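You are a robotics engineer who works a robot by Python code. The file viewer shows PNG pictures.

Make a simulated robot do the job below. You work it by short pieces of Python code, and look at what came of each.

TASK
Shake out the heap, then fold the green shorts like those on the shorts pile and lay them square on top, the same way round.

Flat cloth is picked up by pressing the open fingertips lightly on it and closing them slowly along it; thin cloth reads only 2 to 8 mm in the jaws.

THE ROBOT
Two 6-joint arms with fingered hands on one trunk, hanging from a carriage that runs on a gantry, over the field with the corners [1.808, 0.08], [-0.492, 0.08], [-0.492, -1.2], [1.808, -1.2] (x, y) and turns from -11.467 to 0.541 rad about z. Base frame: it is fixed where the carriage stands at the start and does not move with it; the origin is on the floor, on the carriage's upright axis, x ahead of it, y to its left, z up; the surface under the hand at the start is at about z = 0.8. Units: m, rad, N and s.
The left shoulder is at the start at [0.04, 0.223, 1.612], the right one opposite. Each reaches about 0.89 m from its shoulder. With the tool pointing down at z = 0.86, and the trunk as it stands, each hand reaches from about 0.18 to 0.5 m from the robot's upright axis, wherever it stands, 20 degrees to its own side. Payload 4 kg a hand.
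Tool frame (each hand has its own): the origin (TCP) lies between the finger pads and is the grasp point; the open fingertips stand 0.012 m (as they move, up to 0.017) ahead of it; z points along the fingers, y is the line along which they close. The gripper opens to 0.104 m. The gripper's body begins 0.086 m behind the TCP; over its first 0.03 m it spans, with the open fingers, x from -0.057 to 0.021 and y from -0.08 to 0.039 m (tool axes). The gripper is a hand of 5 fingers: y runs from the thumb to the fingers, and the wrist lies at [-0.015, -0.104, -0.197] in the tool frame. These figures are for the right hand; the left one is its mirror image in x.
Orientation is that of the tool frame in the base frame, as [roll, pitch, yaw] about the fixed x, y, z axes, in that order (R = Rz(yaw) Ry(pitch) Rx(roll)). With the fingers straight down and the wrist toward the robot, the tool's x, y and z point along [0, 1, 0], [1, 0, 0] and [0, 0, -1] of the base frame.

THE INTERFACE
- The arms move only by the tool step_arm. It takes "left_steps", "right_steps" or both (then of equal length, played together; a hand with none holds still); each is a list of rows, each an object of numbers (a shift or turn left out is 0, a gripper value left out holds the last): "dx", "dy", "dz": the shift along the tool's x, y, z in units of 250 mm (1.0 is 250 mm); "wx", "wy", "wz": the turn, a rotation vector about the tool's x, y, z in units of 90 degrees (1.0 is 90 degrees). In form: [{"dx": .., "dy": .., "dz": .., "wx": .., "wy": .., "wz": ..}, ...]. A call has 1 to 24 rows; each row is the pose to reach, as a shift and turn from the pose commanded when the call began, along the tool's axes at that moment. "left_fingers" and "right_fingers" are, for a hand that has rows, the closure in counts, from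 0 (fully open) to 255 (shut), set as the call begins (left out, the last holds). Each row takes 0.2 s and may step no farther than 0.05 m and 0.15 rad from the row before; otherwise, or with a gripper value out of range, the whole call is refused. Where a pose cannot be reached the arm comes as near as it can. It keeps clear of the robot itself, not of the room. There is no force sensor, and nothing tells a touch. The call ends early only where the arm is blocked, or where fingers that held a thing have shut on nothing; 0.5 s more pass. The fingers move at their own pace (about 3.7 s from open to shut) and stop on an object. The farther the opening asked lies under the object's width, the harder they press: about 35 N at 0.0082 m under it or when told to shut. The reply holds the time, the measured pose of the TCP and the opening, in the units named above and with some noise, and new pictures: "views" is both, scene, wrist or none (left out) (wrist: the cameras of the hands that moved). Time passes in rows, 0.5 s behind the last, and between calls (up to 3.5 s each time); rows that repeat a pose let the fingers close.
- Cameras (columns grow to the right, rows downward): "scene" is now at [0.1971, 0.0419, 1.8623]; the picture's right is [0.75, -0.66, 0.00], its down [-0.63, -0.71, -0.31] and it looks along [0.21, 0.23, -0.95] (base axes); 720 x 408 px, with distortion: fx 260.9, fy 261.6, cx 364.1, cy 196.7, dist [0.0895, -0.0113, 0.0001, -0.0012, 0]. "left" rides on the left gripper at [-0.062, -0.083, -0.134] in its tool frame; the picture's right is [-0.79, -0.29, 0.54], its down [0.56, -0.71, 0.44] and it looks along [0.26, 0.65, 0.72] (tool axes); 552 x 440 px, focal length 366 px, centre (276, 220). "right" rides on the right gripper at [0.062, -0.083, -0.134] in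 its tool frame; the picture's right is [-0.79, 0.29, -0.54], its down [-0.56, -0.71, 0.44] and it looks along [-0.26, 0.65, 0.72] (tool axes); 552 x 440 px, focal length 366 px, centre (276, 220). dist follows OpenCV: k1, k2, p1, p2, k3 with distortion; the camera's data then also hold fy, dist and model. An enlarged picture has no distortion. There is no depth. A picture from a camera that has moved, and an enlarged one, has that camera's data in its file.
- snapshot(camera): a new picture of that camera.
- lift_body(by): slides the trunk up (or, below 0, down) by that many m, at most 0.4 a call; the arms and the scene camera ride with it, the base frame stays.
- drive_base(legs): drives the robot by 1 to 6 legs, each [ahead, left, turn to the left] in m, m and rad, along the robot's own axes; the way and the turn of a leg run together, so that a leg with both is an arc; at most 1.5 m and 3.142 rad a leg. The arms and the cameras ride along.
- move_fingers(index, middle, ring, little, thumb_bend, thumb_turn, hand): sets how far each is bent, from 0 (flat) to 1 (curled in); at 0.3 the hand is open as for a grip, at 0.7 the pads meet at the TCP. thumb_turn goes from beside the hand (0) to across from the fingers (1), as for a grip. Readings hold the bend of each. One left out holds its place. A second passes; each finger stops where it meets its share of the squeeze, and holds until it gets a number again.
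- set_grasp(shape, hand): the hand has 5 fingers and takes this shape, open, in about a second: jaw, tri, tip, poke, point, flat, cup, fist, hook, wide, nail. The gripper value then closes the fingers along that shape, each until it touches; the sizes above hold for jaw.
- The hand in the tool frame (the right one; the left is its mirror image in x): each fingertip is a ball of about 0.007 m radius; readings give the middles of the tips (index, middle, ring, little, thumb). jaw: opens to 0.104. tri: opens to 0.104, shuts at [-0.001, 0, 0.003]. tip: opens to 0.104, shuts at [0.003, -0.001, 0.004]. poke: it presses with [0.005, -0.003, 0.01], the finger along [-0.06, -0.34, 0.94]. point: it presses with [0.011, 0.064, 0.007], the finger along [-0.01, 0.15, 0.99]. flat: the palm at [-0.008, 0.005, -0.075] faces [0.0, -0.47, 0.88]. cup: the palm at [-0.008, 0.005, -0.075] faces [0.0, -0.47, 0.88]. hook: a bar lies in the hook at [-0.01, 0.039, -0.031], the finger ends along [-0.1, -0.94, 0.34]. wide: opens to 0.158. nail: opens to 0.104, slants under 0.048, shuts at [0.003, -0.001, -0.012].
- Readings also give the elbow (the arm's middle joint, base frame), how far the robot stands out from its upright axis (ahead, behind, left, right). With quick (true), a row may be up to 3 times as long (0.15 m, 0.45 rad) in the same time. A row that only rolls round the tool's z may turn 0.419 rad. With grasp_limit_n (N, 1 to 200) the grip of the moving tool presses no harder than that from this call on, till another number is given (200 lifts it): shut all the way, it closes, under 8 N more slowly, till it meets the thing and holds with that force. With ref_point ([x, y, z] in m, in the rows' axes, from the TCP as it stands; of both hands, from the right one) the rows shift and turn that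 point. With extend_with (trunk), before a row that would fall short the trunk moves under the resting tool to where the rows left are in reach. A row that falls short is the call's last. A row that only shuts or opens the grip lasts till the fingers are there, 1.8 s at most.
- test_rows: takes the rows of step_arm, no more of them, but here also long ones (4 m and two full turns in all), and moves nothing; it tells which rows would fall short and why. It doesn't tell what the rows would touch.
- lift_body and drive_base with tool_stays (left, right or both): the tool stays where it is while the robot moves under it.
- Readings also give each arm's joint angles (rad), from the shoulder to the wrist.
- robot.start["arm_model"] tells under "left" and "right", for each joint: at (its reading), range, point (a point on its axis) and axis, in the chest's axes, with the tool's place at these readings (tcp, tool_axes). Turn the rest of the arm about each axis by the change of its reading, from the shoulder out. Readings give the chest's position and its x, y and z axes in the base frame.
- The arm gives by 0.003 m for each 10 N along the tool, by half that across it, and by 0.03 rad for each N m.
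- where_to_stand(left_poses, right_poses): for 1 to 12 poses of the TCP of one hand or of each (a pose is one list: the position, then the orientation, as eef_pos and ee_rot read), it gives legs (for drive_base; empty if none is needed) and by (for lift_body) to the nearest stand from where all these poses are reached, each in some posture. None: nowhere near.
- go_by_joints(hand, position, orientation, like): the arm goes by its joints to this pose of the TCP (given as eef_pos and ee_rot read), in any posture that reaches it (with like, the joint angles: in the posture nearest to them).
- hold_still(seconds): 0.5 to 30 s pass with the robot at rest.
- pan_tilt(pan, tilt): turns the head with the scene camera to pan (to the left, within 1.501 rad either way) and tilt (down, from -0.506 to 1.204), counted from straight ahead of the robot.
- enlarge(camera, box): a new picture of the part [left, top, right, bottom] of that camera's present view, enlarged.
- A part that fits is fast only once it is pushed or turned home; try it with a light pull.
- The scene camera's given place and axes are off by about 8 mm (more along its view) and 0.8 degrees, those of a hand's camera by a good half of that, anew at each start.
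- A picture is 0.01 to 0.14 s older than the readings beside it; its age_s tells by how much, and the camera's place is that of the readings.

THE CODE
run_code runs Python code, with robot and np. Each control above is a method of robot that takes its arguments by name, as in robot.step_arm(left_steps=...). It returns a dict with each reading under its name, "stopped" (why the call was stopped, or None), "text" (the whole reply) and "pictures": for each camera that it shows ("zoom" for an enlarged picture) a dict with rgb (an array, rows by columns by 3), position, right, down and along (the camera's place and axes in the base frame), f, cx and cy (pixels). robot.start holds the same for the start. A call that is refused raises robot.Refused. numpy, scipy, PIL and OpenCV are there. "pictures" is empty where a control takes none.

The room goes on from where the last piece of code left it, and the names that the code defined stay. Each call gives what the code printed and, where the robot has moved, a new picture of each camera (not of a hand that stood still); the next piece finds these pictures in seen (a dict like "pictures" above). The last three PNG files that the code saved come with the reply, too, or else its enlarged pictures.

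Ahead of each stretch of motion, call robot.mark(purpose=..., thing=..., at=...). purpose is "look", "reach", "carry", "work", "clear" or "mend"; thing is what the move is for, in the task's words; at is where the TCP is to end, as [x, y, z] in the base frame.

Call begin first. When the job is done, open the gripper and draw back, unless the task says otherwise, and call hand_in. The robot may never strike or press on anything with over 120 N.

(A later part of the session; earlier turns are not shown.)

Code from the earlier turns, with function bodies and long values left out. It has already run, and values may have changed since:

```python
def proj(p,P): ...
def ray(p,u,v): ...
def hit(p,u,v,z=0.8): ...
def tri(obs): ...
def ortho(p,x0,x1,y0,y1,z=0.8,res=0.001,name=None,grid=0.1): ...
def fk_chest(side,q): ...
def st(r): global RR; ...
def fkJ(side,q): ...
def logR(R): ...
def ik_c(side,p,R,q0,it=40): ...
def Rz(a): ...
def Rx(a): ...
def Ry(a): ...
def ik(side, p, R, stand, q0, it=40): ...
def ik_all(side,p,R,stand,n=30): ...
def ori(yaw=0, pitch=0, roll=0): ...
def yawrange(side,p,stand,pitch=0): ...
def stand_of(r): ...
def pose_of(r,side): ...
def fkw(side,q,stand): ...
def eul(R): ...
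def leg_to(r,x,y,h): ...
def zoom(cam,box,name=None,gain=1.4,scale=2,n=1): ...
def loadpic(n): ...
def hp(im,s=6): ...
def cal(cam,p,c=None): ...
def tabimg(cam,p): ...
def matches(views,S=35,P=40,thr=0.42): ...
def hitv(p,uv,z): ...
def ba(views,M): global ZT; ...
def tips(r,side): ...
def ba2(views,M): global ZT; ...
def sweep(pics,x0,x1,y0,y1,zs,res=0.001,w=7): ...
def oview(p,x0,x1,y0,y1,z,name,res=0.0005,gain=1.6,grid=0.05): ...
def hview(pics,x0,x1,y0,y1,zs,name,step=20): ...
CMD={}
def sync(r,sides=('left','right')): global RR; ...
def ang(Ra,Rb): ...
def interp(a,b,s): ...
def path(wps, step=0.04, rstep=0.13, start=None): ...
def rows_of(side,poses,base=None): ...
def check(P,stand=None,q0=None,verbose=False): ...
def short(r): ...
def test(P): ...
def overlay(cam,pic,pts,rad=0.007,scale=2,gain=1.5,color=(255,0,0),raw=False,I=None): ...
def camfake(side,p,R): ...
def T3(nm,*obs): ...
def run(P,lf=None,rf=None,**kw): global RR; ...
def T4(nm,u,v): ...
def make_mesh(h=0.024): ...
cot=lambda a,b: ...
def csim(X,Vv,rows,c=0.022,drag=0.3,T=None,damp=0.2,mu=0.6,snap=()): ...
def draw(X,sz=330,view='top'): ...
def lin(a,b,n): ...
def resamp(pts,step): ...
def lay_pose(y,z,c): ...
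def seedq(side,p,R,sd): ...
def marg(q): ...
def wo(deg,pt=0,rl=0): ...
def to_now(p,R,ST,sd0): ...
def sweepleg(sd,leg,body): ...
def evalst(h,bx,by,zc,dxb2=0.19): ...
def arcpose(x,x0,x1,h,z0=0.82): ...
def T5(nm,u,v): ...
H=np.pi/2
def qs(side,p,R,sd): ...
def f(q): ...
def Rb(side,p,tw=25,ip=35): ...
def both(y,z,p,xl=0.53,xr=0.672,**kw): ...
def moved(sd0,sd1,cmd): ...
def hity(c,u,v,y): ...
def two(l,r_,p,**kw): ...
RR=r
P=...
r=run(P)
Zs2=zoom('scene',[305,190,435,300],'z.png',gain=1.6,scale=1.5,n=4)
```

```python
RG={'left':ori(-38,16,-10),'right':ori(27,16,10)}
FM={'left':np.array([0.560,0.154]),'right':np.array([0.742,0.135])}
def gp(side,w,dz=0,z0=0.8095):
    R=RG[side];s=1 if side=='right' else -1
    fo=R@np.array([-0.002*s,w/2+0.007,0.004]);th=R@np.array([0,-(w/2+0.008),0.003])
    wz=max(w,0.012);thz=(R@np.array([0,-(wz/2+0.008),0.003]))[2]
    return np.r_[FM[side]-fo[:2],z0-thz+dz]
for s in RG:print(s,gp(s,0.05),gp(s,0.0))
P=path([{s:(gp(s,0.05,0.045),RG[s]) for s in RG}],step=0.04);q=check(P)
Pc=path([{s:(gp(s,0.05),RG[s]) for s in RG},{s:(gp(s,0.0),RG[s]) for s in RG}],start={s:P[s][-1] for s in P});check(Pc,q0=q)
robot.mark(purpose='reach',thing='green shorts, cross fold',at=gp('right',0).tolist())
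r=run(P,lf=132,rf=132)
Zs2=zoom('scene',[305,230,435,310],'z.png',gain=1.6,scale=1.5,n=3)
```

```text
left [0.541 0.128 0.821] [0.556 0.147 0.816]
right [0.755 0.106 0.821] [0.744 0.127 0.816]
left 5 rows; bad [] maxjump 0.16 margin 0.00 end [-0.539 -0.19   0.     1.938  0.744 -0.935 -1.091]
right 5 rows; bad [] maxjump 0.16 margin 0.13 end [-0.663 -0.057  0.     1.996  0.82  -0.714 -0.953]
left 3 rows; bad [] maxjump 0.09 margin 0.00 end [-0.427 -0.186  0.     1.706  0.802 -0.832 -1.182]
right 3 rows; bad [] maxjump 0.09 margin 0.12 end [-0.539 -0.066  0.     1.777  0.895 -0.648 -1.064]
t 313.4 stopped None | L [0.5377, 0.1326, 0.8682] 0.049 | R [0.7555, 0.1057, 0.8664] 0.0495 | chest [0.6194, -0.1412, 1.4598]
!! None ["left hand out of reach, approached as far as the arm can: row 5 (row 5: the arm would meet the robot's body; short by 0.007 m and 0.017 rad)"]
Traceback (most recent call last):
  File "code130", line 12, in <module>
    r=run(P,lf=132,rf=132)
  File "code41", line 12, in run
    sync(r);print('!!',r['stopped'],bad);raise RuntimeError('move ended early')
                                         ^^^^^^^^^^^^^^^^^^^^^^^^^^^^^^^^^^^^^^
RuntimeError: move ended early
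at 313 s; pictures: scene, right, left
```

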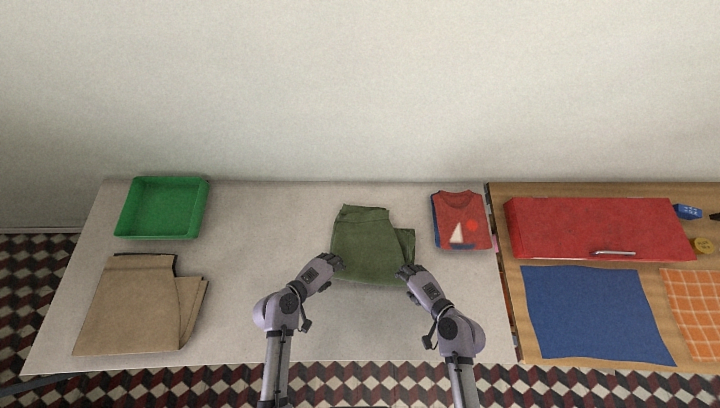

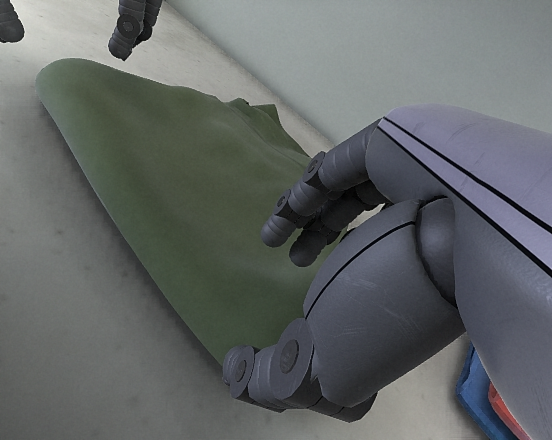

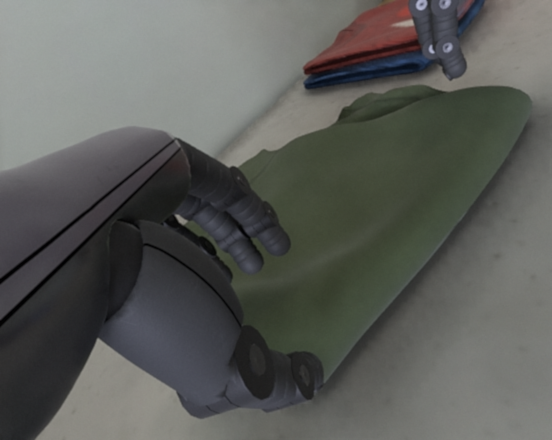

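```python
def hitx(c,u,v,x):
    d=ray(c,u,v);return c['position']+d*(x-c['position'][0])/d[0]
cr=cal('right',seen['right']);cl=cal('left',seen['left'])
print('left end',[hitx(cr,u,v,0.52).round(3).tolist() for u,v in [(42,102),(36,85),(40,70),(55,61),(75,58),(100,62),(130,76),(170,86)]])
print('right end',[hitx(cl,u,v,0.775).round(3).tolist() for u,v in [(527,122),(532,105),(527,93),(510,87),(490,85),(465,88),(445,92)]])
for yw,rl in ((-48,-12),(-45,-16),(-52,-10),(-50,-15)):
    RG['left']=ori(yw,16,rl)
    Pc=path([{s:(gp(s,0.05),RG[s]) for s in RG},{s:(gp(s,0.0),RG[s]) for s in RG}]);print(yw,rl);check(Pc);print(robot.test_rows(**{s+'_steps':rows_of(s,Pc[s]) for s in Pc})['text'][:330])
```

```text
left end [[0.52, 0.134, 0.802], [0.52, 0.129, 0.817], [0.52, 0.13, 0.829], [0.52, 0.14, 0.836], [0.52, 0.154, 0.84], [0.52, 0.174, 0.839], [0.52, 0.204, 0.828], [0.52, 0.252, 0.82]]
right end [[0.775, 0.106, 0.798], [0.775, 0.101, 0.813], [0.775, 0.104, 0.823], [0.775, 0.114, 0.829], [0.775, 0.127, 0.832], [0.775, 0.145, 0.832], [0.775, 0.162, 0.831]]
-48 -12
left 3 rows; bad [] maxjump 0.12 margin 0.07 end [-0.35  -0.122  0.     1.662  0.871 -1.006 -1.238]
right 3 rows; bad [] maxjump 0.09 margin 0.12 end [-0.54  -0.066  0.     1.777  0.896 -0.647 -1.065]
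every row is in reach
left fingertips at the last pose, as now bent (base frame): [[0.584, 0.163, 0.823], [0.573, 0.176, 0.82], [0.56, 0.191, 0.819], [0.544, 0.207, 0.827], [0.532, 0.127, 0.805]]
right fingertips at the last pose, as now bent (base frame): [[0.722, 0.151, 0.823], [0.738, 0.16, 0.82], [0.754, 0.17, 0.82], [0.776,
-45 -16
left 3 rows; bad [] maxjump 0.13 margin 0.08 end [-0.339 -0.103  0.     1.645  0.912 -1.009 -1.181]
right 3 rows; bad [] maxjump 0.09 margin 0.12 end [-0.54  -0.066  0.     1.777  0.896 -0.647 -1.065]
every row is in reach
left fingertips at the last pose, as now bent (base frame): [[0.583, 0.164, 0.824], [0.572, 0.177, 0.819], [0.559, 0.191, 0.817], [0.541, 0.207, 0.824], [0.533, 0.126, 0.805]]
right fingertips at the last pose, as now bent (base frame): [[0.722, 0.151, 0.823], [0.738, 0.16, 0.82], [0.754, 0.17, 0.82], [0.77
-52 -10
left 3 rows; bad [] maxjump 0.12 margin 0.07 end [-0.338 -0.122  0.     1.66   0.862 -1.041 -1.289]
right 3 rows; bad [] maxjump 0.09 margin 0.12 end [-0.54  -0.066  0.     1.777  0.896 -0.647 -1.065]
every row is in reach
left fingertips at the last pose, as now bent (base frame): [[0.584, 0.161, 0.823], [0.574, 0.175, 0.82], [0.562, 0.191, 0.82], [0.547, 0.208, 0.829], [0.53, 0.129, 0.805]]
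right fingertips at the last pose, as now bent (base frame): [[0.722, 0.151, 0.823], [0.738, 0.16, 0.82], [0.754, 0.17, 0.82], [0.776, 
-50 -15
left 3 rows; bad [] maxjump 0.14 margin 0.09 end [-0.31  -0.094  0.     1.629  0.912 -1.073 -1.227]
right 3 rows; bad [] maxjump 0.09 margin 0.12 end [-0.54  -0.066  0.     1.777  0.896 -0.647 -1.065]
every row is in reach
left fingertips at the last pose, as now bent (base frame): [[0.584, 0.162, 0.824], [0.574, 0.176, 0.819], [0.562, 0.191, 0.818], [0.546, 0.208, 0.825], [0.531, 0.128, 0.805]]
right fingertips at the last pose, as now bent (base frame): [[0.722, 0.151, 0.823], [0.738, 0.16, 0.82], [0.754, 0.17, 0.82], [0.77
at 313 s; pictures: scene
```

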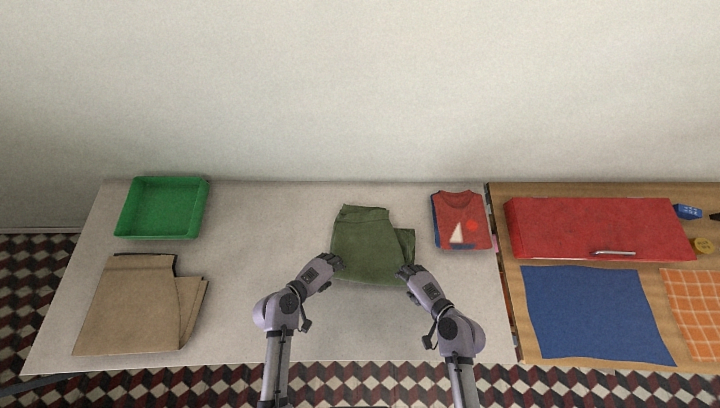

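```python
RG={'left':ori(-46,14,-13),'right':ori(27,14,10)}
FM={'left':np.array([0.562,0.160]),'right':np.array([0.741,0.138])}
P=path([{s:(gp(s,0.06,0.025),RG[s]) for s in RG}|{'n':2},{s:(gp(s,0.06),RG[s]) for s in RG}|{'n':2}]);q=check(P)
print(robot.test_rows(**{s+'_steps':rows_of(s,P[s]) for s in P})['text'][:60])
r=run(P,lf=107,rf=107)
print(tips(r,'left').round(3),tips(r,'right').round(3))
Zs2=zoom('scene',[305,230,435,310],'z.png',gain=1.6,scale=1.5,n=3)
```

```text
left 4 rows; bad [] maxjump 0.06 margin 0.05 end [-0.397 -0.092  0.     1.726  0.858 -1.011 -1.167]
right 4 rows; bad [] maxjump 0.05 margin 0.13 end [-0.599 -0.046  0.     1.835  0.865 -0.66  -1.019]
every row is in reach
left fingertips at the last pose, as n
t 314.7 stopped None | L [0.5359, 0.134, 0.8219] 0.0592 | R [0.7568, 0.1043, 0.8215] 0.0578 | chest [0.6194, -0.1416, 1.4599]
[[0.569 0.153 0.829]
 [0.556 0.166 0.825]
 [0.543 0.181 0.823]
 [0.526 0.197 0.831]
 [0.51  0.109 0.81 ]] [[0.732 0.133 0.828]
 [0.749 0.142 0.826]
 [0.765 0.15  0.824]
 [0.787 0.16  0.834]
 [0.773 0.072 0.81 ]]
at 315 s; pictures: scene, right, left, z.png
```

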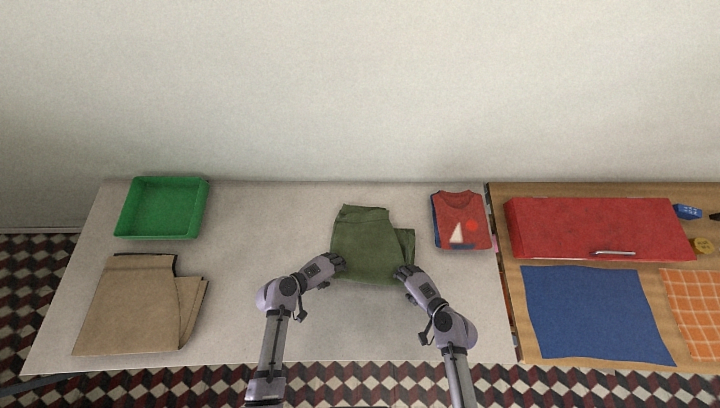

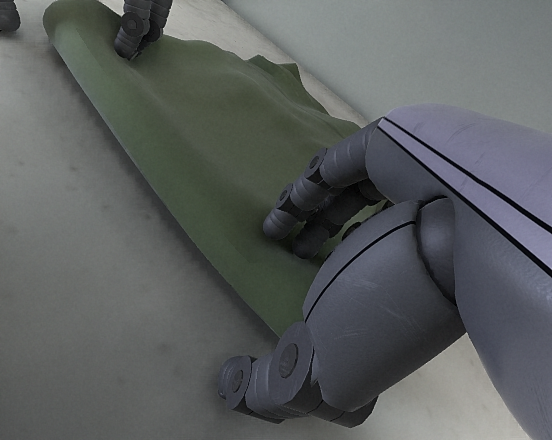

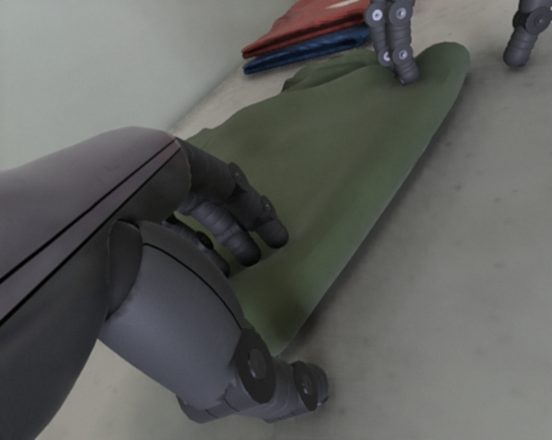

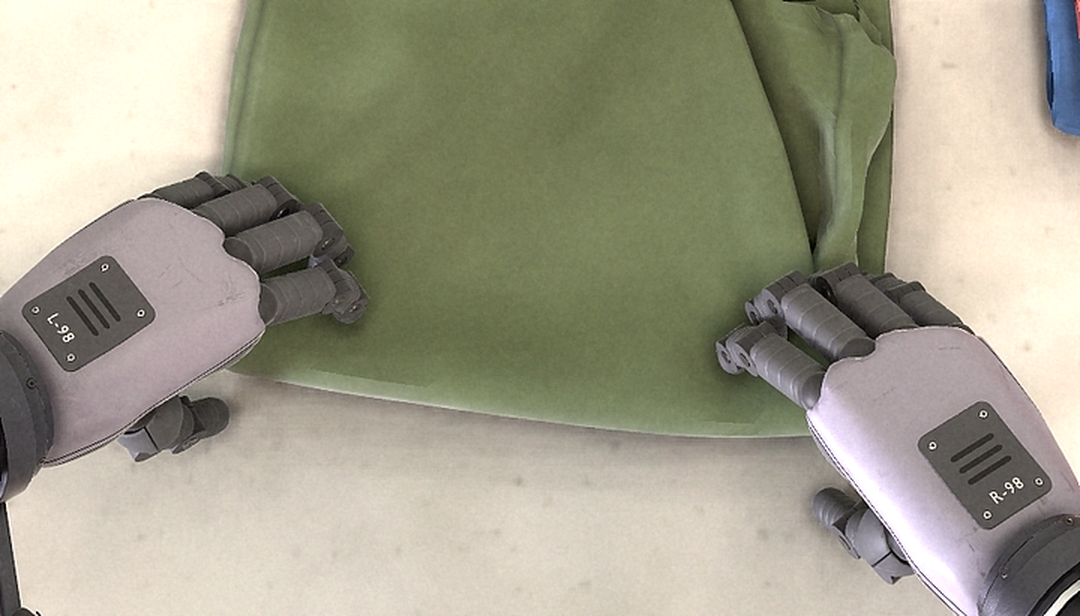

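```python
ws=np.linspace(0.059,0,12)[1:]
P={s:[(gp(s,w,dz=0.0015*(1-w/0.059)),RG[s]) for w in ws] for s in RG}
for s in RG:P[s].append(P[s][-1])
check(P)
r=run(P,lf=255,rf=255)
print(tips(r,'left').round(3),tips(r,'right').round(3))
Zs2=zoom('scene',[305,190,435,300],None,n=3);oview(cal('scene',Zs2),0.45,0.86,0.05,0.42,0.82,'o.png',res=0.0005)
Zl2=zoom('left',[170,200,400,384],'l.png',gain=2.6,scale=1.6,n=4)
Zr2=zoom('right',[152,200,382,384],'r.png',gain=2.6,scale=1.6,n=4)
```

```text
left 12 rows; bad [] maxjump 0.01 margin 0.04 end [-0.336 -0.147  0.     1.662  0.803 -1.009 -1.17 ]
right 12 rows; bad [] maxjump 0.02 margin 0.10 end [-0.527 -0.089  0.     1.784  0.807 -0.678 -1.   ]
t 317.6 stopped None | L [0.557, 0.155, 0.8218] 0.0044 | R [0.7428, 0.1308, 0.8199] 0.0017 | chest [0.6194, -0.1413, 1.4599]
  off left [-0.     0.001  0.005] 0.007
[[0.565 0.152 0.82 ]
 [0.556 0.166 0.818]
 [0.543 0.177 0.816]
 [0.526 0.187 0.824]
 [0.546 0.144 0.815]] [[0.736 0.131 0.818]
 [0.747 0.141 0.816]
 [0.764 0.145 0.815]
 [0.783 0.151 0.824]
 [0.749 0.116 0.813]]
at 318 s; pictures: scene, right, left, o.png, l.png, r.png
```

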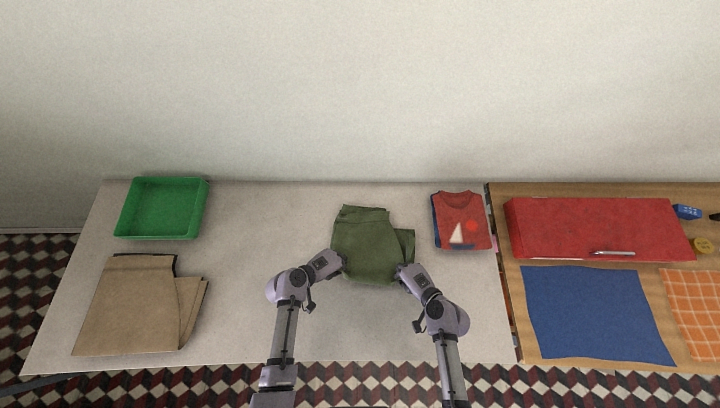

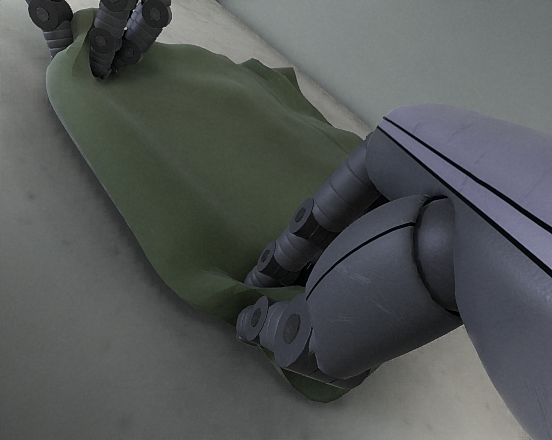

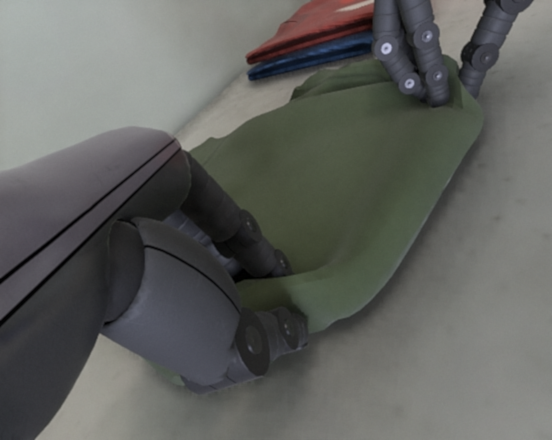

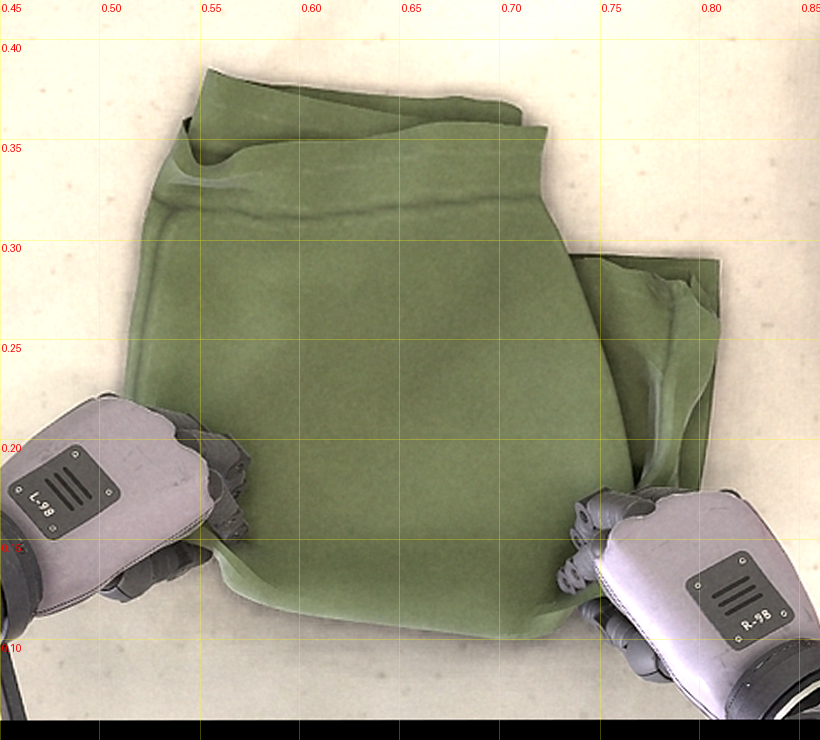

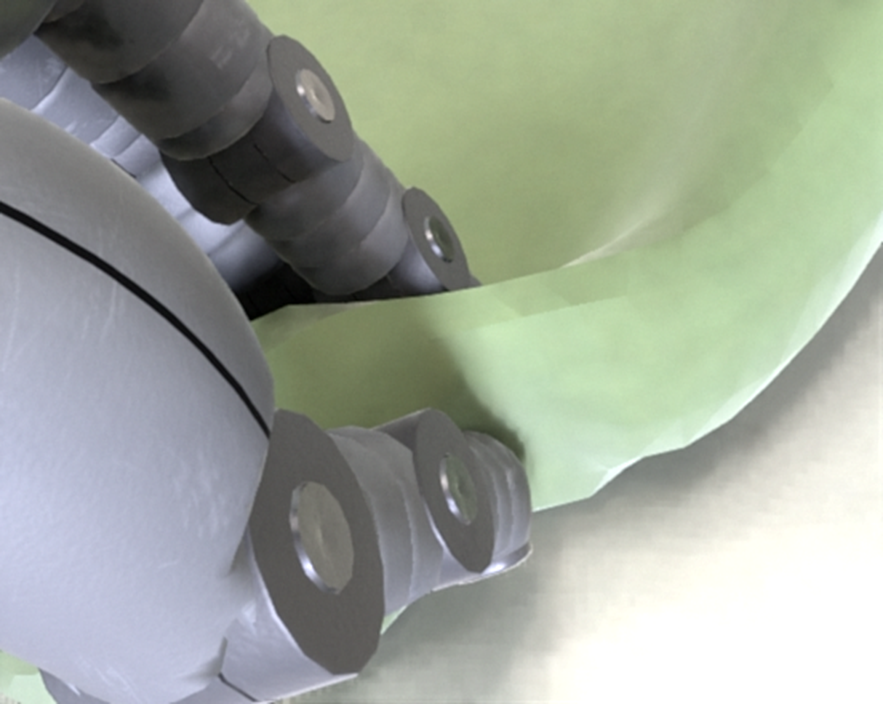

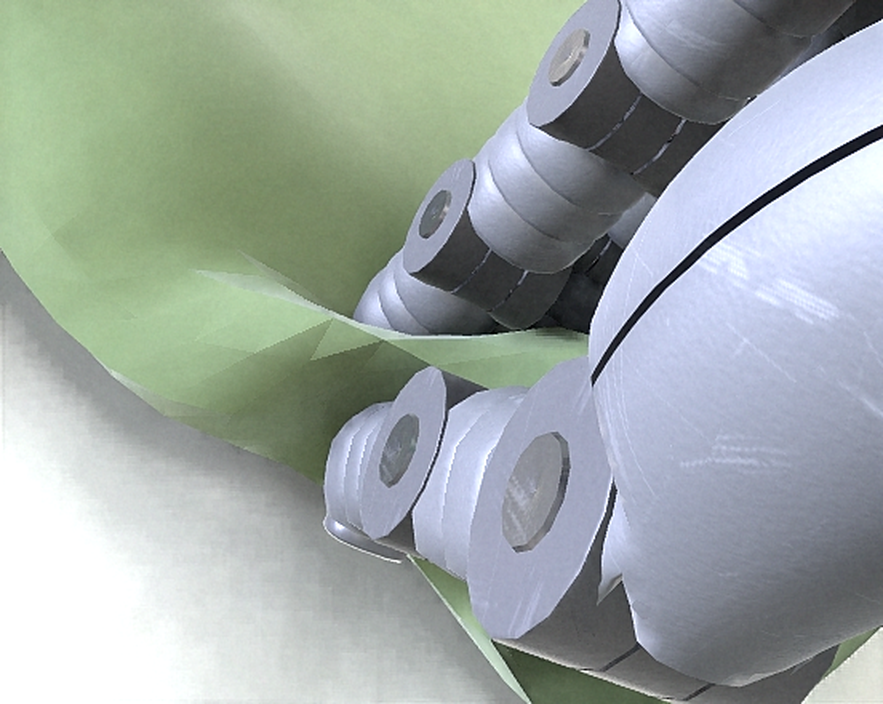

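```python
A=np.array([[0.517,0.127],[0.777,0.102],[0.548,0.373],[0.718,0.363],[0.81,0.291],[0.512,0.21]])
B=np.array([[-0.181,-0.061],[0.097,-0.061],[-0.181,0.204],[0.011,0.204],[0.11,0.137],[-0.181,0.028]])
def rigid(A,B):
    a,b=A.mean(0),B.mean(0);Hm=(A-a).T@(B-b);th=np.arctan2(Hm[0,1]-Hm[1,0],Hm[0,0]+Hm[1,1]);R2=Rz(th)[:2,:2];return th,R2,b-R2@a
th,R2,t2=rigid(A,B);print(np.degrees(th),(A@R2.T+t2-B).round(3))
G0={s:np.array(RR[s+'_eef_pos']) for s in RG};TG={s:R2@G0[s][:2]+t2 for s in RG};print(TG)
d=(TG['right']-TG['left'])/2;cen=(TG['right']+TG['left'])/2;print(d,cen)
RH={'left':ori(-40,16,-19),'right':ori(34,16,19)}
def pair(x,y,z,Rs=None,dd=None,**kw):
    dd=d if dd is None else dd;Rs=Rs or RH
    o={'left':([x-dd[0],y-dd[1],z],Rs['left']),'right':([x+dd[0],y+dd[1],z],Rs['right'])};o.update(kw);return o
P1=path([{'left':([0.553,0.168,0.85],ori(-45,15,-15)),'right':([0.740,0.147,0.85],ori(29,15,12)),'step':0.02},pair(0.63,0.215,0.94,step=0.03)]);q=check(P1)
P2=path([pair(0.62,0.31,1.11,step=0.035)],start={s:P1[s][-1] for s in P1});q=check(P2,q0=q)
sd3=(cen[0],-0.30,1.46,H);C3=moved(stand_of(RR),sd3,{s:P2[s][-1] for s in P2})
RL={'left':ori(-41,14,-13),'right':ori(32,14,10)}
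P3=path([pair(cen[0],0.2,1.085),pair(cen[0],0.05,0.935),pair(cen[0],cen[1],0.848,RL)],start=C3);check(P3,stand=sd3,q0=q)
test({s:P1[s]+P2[s] for s in P1})
```

```text
5.425153133033324 [[ 0.009  0.007]
 [-0.008  0.007]
 [ 0.016 -0.01 ]
 [-0.006 -0.004]
 [-0.006  0.   ]
 [-0.004  0.   ]]
{'left': array([-0.135, -0.022]), 'right': array([ 0.052, -0.029])}
[ 0.094 -0.003] [-0.042 -0.026]
left 6 rows; bad [] maxjump 0.08 margin 0.05 end [-0.263 -0.096  0.     1.971  0.775 -1.237 -0.764]
right 6 rows; bad [] maxjump 0.09 margin 0.11 end [-0.33  -0.05   0.     2.02   0.778 -1.133 -0.69 ]
left 6 rows; bad [] maxjump 0.08 margin 0.09 end [ 0.101 -0.09   0.     2.148  0.707 -1.617 -0.374]
right 6 rows; bad [] maxjump 0.08 margin 0.05 end [ 0.044 -0.143  0.     2.208  0.601 -1.581 -0.341]
left 11 rows; bad [] maxjump 0.11 margin 0.10 end [-0.455 -0.094  0.     1.847  0.814 -0.989 -1.053]
right 11 rows; bad [] maxjump 0.11 margin 0.01 end [-0.542 -0.18   0.     1.888  0.708 -0.826 -1.017]
every row is in reach
left fingertips at the last pose, as now bent (base frame): [[0.535, 0.312, 1.109], [0.525, 0.325, 1.106], [0.512, 0.334, 1.103], [0.494, 0.344, 1.108], [0.518, 0.303, 1.105]]
right fingertips at the last pose, as now bent (base frame): [[0.707, 0.304, 1.109], [0.716, 0.317, 1.105], [0.732, 0.323, 1.102], [0.75, 0.332, 1.108], [0.72, 0.294, 1.104]]
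at 318 s; pictures: scene
```

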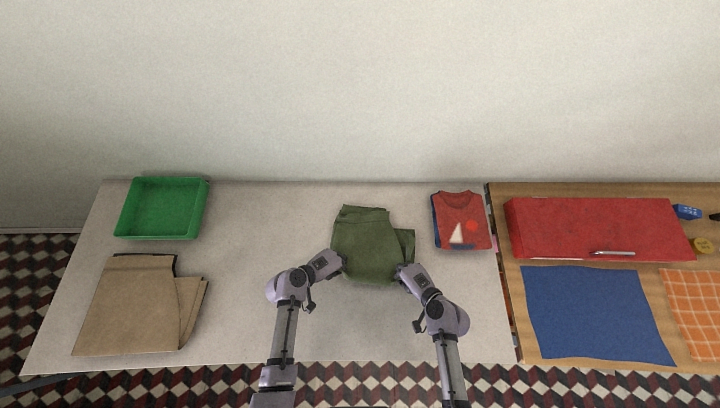

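```python
robot.mark(purpose='carry',thing='folded green shorts, onto the shorts pile',at=[float(TG['right'][0]),float(TG['right'][1]),0.848])
r=run(P1)
Zs2=zoom('scene',[305,190,435,300],'z.png',gain=1.7,scale=1.5,n=3)
```

```text
t 319.9 stopped None | L [0.5361, 0.2177, 0.9409] 0.0 | R [0.723, 0.211, 0.9401] 0.0 | chest [0.6194, -0.1416, 1.4598]
at 320 s; pictures: scene, right, left, z.png
```

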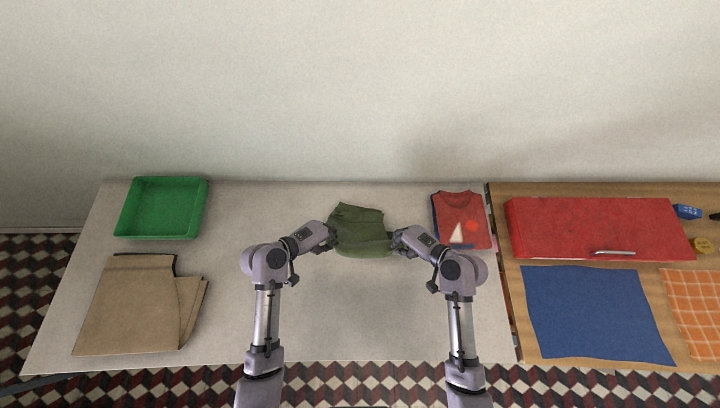

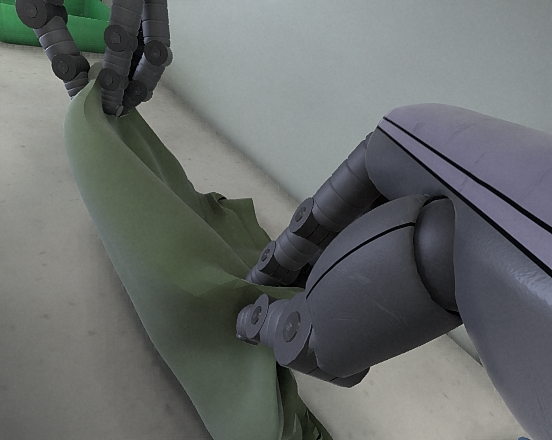

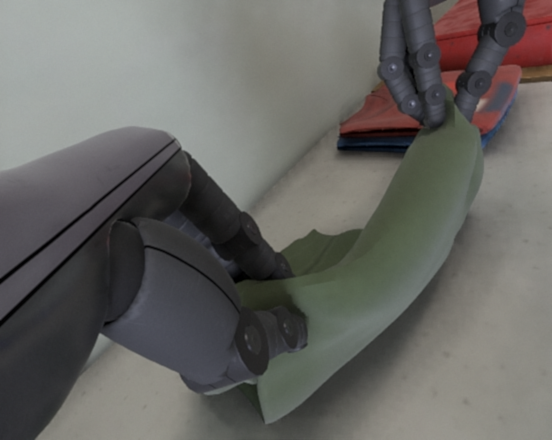

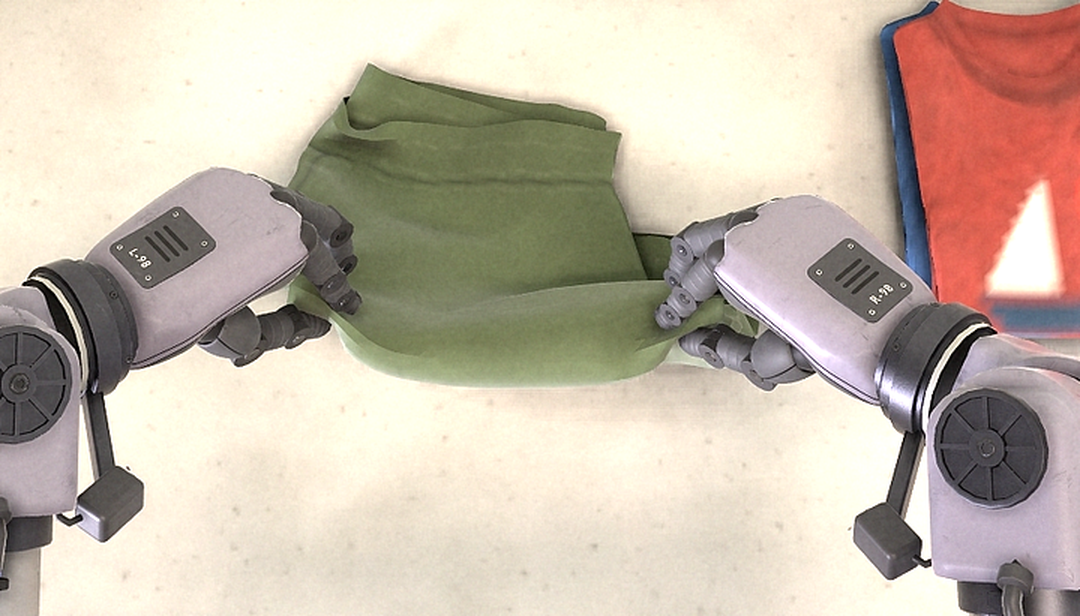

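```python
P2=path([pair(0.62,0.285,1.11,step=0.03)]);q=check(P2);print(robot.test_rows(**{s+'_steps':rows_of(s,P2[s]) for s in P2})['text'][:100])
r=run(P2)
Zs2=zoom('scene',[305,170,435,280],'z.png',gain=1.7,scale=1.5,n=3)
```

```text
left 7 rows; bad [] maxjump 0.06 margin 0.08 end [ 0.035 -0.101  0.     2.227  0.702 -1.635 -0.373]
right 7 rows; bad [] maxjump 0.07 margin 0.03 end [-0.022 -0.16   0.     2.284  0.593 -1.6   -0.351]
every row is in reach
left fingertips at the last pose, as now bent (base frame): [[0.534, 0.287, 1.
t 322.1 stopped None | L [0.5265, 0.288, 1.1108] 0.0 | R [0.7139, 0.2809, 1.1104] 0.0 | chest [0.6195, -0.1418, 1.4598]
at 323 s; pictures: scene, right, left, z.png
```

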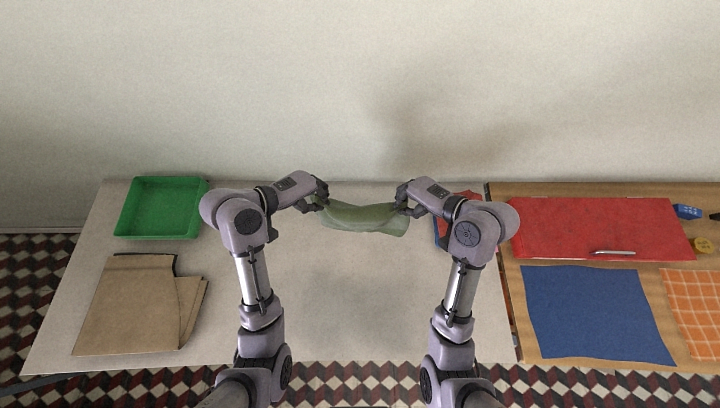

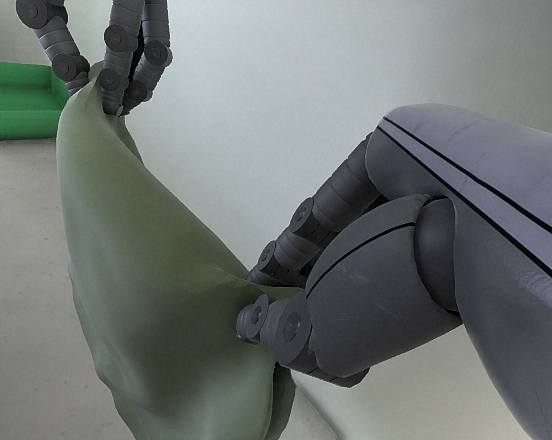

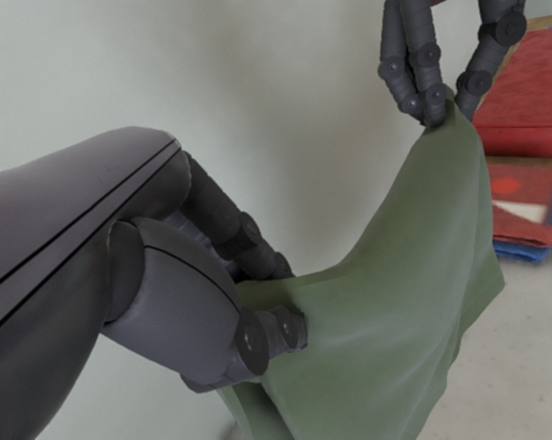

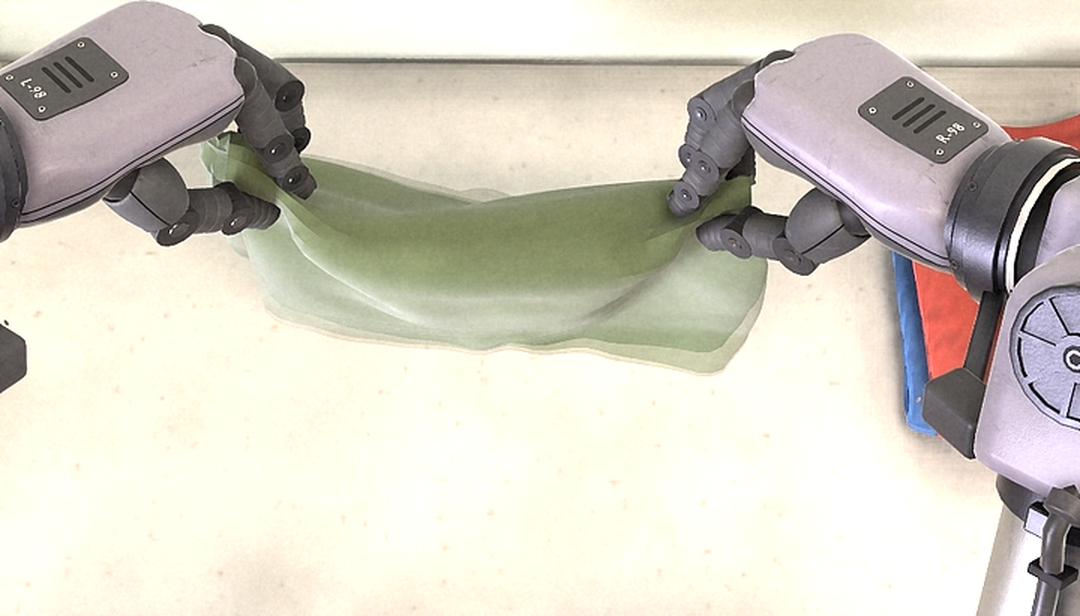

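```python
r=robot.drive_base(legs=[leg_to(RR,cen[0]-0.006,-0.30,H)]);RR=r;sync(r);short(r);print(stand_of(r))
```

```text
t 328.4 stopped None | L [-0.1358, 0.133, 1.1101] 0.0 | R [0.0513, 0.1246, 1.1098] 0.0 | chest [-0.046, -0.2972, 1.4598]
(-0.046, -0.2972, 1.4598, np.float64(1.565896366010665))
at 329 s; pictures: scene, right, left
```

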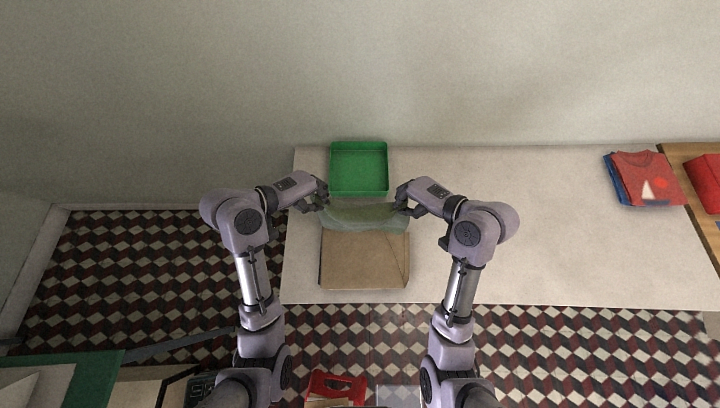

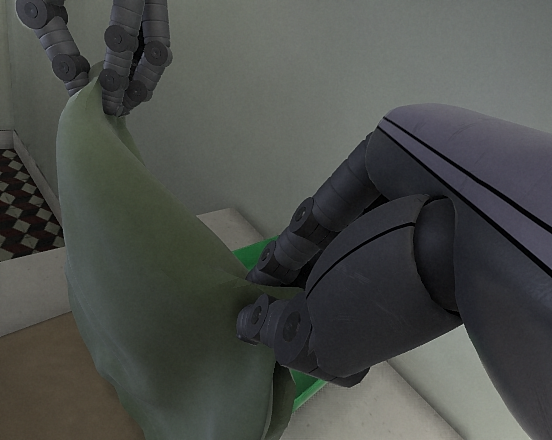

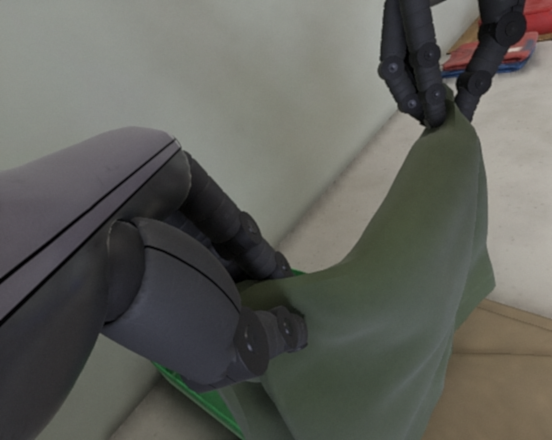

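```python
Zp=zoom('scene',[300,185,430,300],'z.png',gain=1.9,scale=2,n=4)
oview(cal('scene',Zp),-0.25,0.2,-0.13,0.28,0.822,'o.png',res=0.0005,gain=1.9)
Lp=zoom('left',[0,0,552,440],'l.png',gain=2.0,scale=2,n=3)
Rp=zoom('right',[0,0,552,440],None,n=3)
print(Zp['position'])
```

```text
[-0.046 -0.077  1.713]
at 330 s; pictures: z.png, o.png, l.png
```

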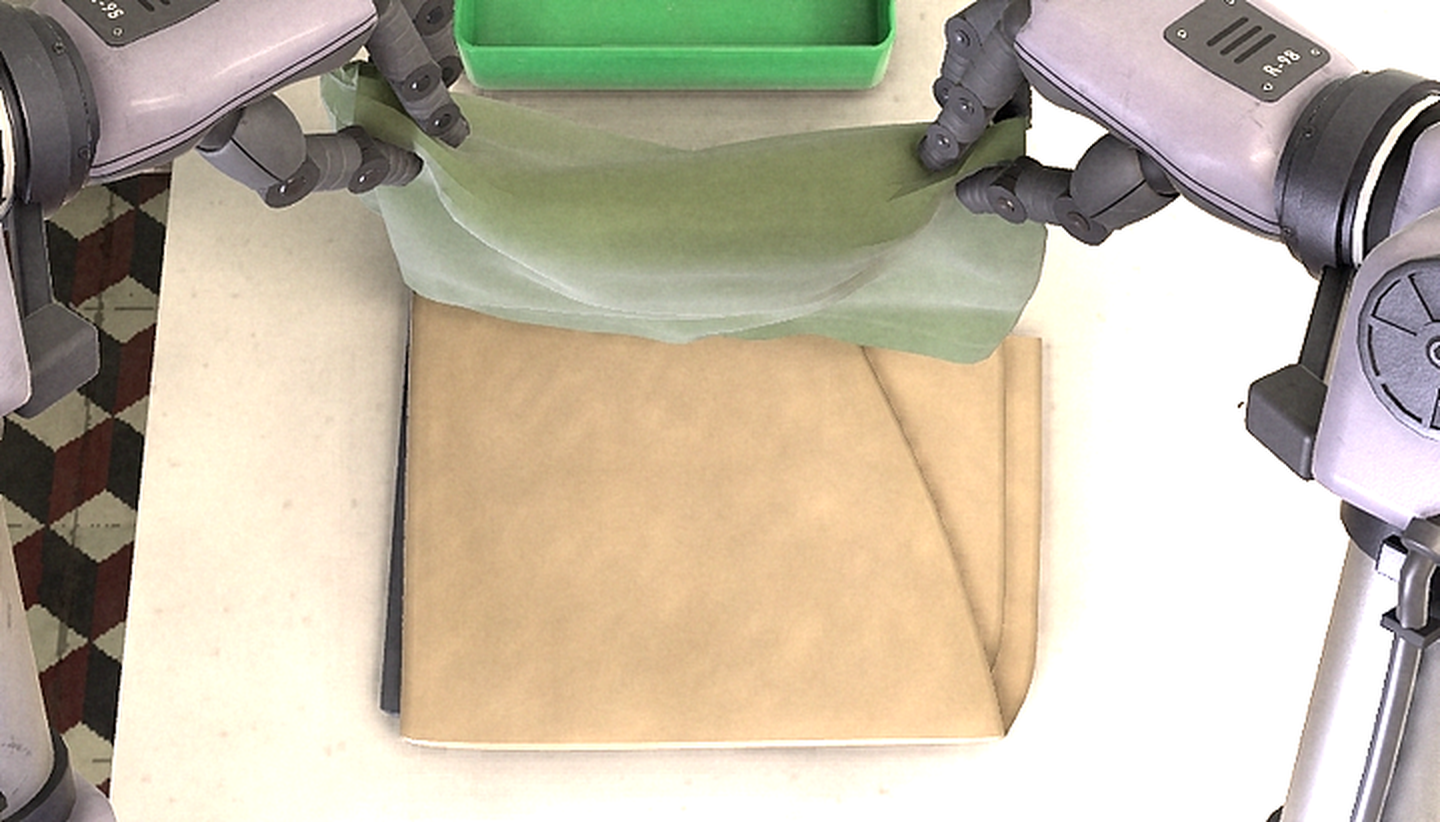

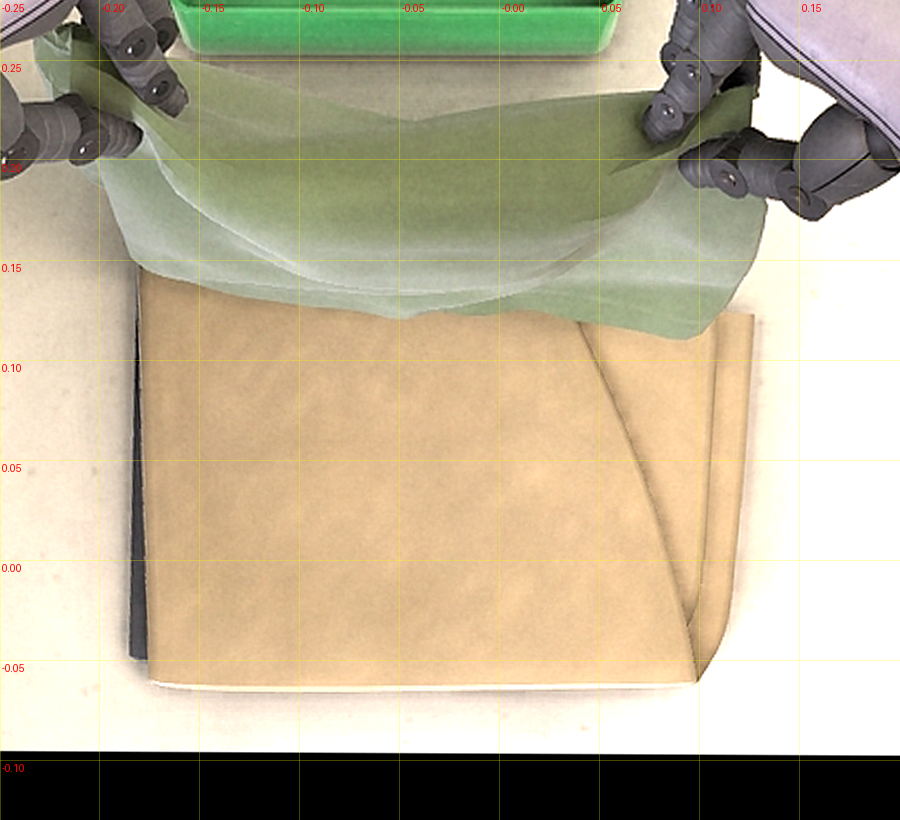

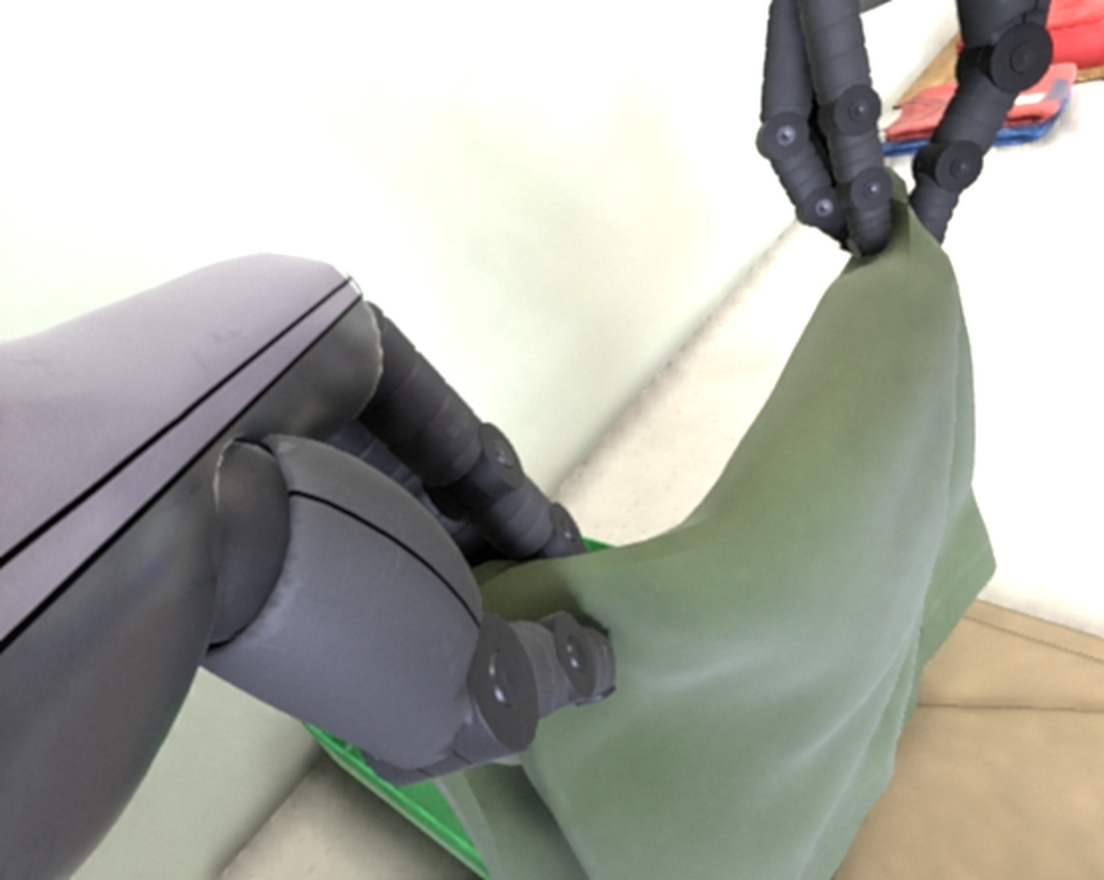

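```python
T3('hem corner',(cal('scene',Zp),992,356),(cal('left',Lp),995,568))
cx=-0.040
P=path([pair(cx,0.185,1.10,step=0.02),pair(cx,0.192,1.05,step=0.017)]);check(P);print(robot.test_rows(**{s+'_steps':rows_of(s,P[s]) for s in P})['text'][:60])
r=run(P)
Zp=zoom('scene',[290,160,440,300],'z.png',gain=1.9,scale=2,n=2)
Lp=zoom('left',[0,0,552,440],'l.png',gain=2.0,scale=2,n=2)
Rp=zoom('right',[0,0,552,440],'r.png',gain=2.0,scale=2,n=2)
```

```text
hem corner [0.092 0.097 0.89 ] [[0.0, 1.6], [-1.5, -0.6]]
left 6 rows; bad [] maxjump 0.07 margin 0.09 end [ 0.14  -0.075  0.     1.898  0.721 -1.447 -0.501]
right 6 rows; bad [] maxjump 0.07 margin 0.05 end [ 0.086 -0.088  0.     1.957  0.658 -1.397 -0.444]
every row is in reach
left fingertips at the last pose, as n
t 332.6 stopped None | L [-0.1336, 0.196, 1.0503] 0.0 | R [0.0525, 0.1897, 1.0511] 0.0 | chest [-0.0466, -0.2973, 1.4598]
at 334 s; pictures: scene, right, left, z.png, l.png, r.png
```

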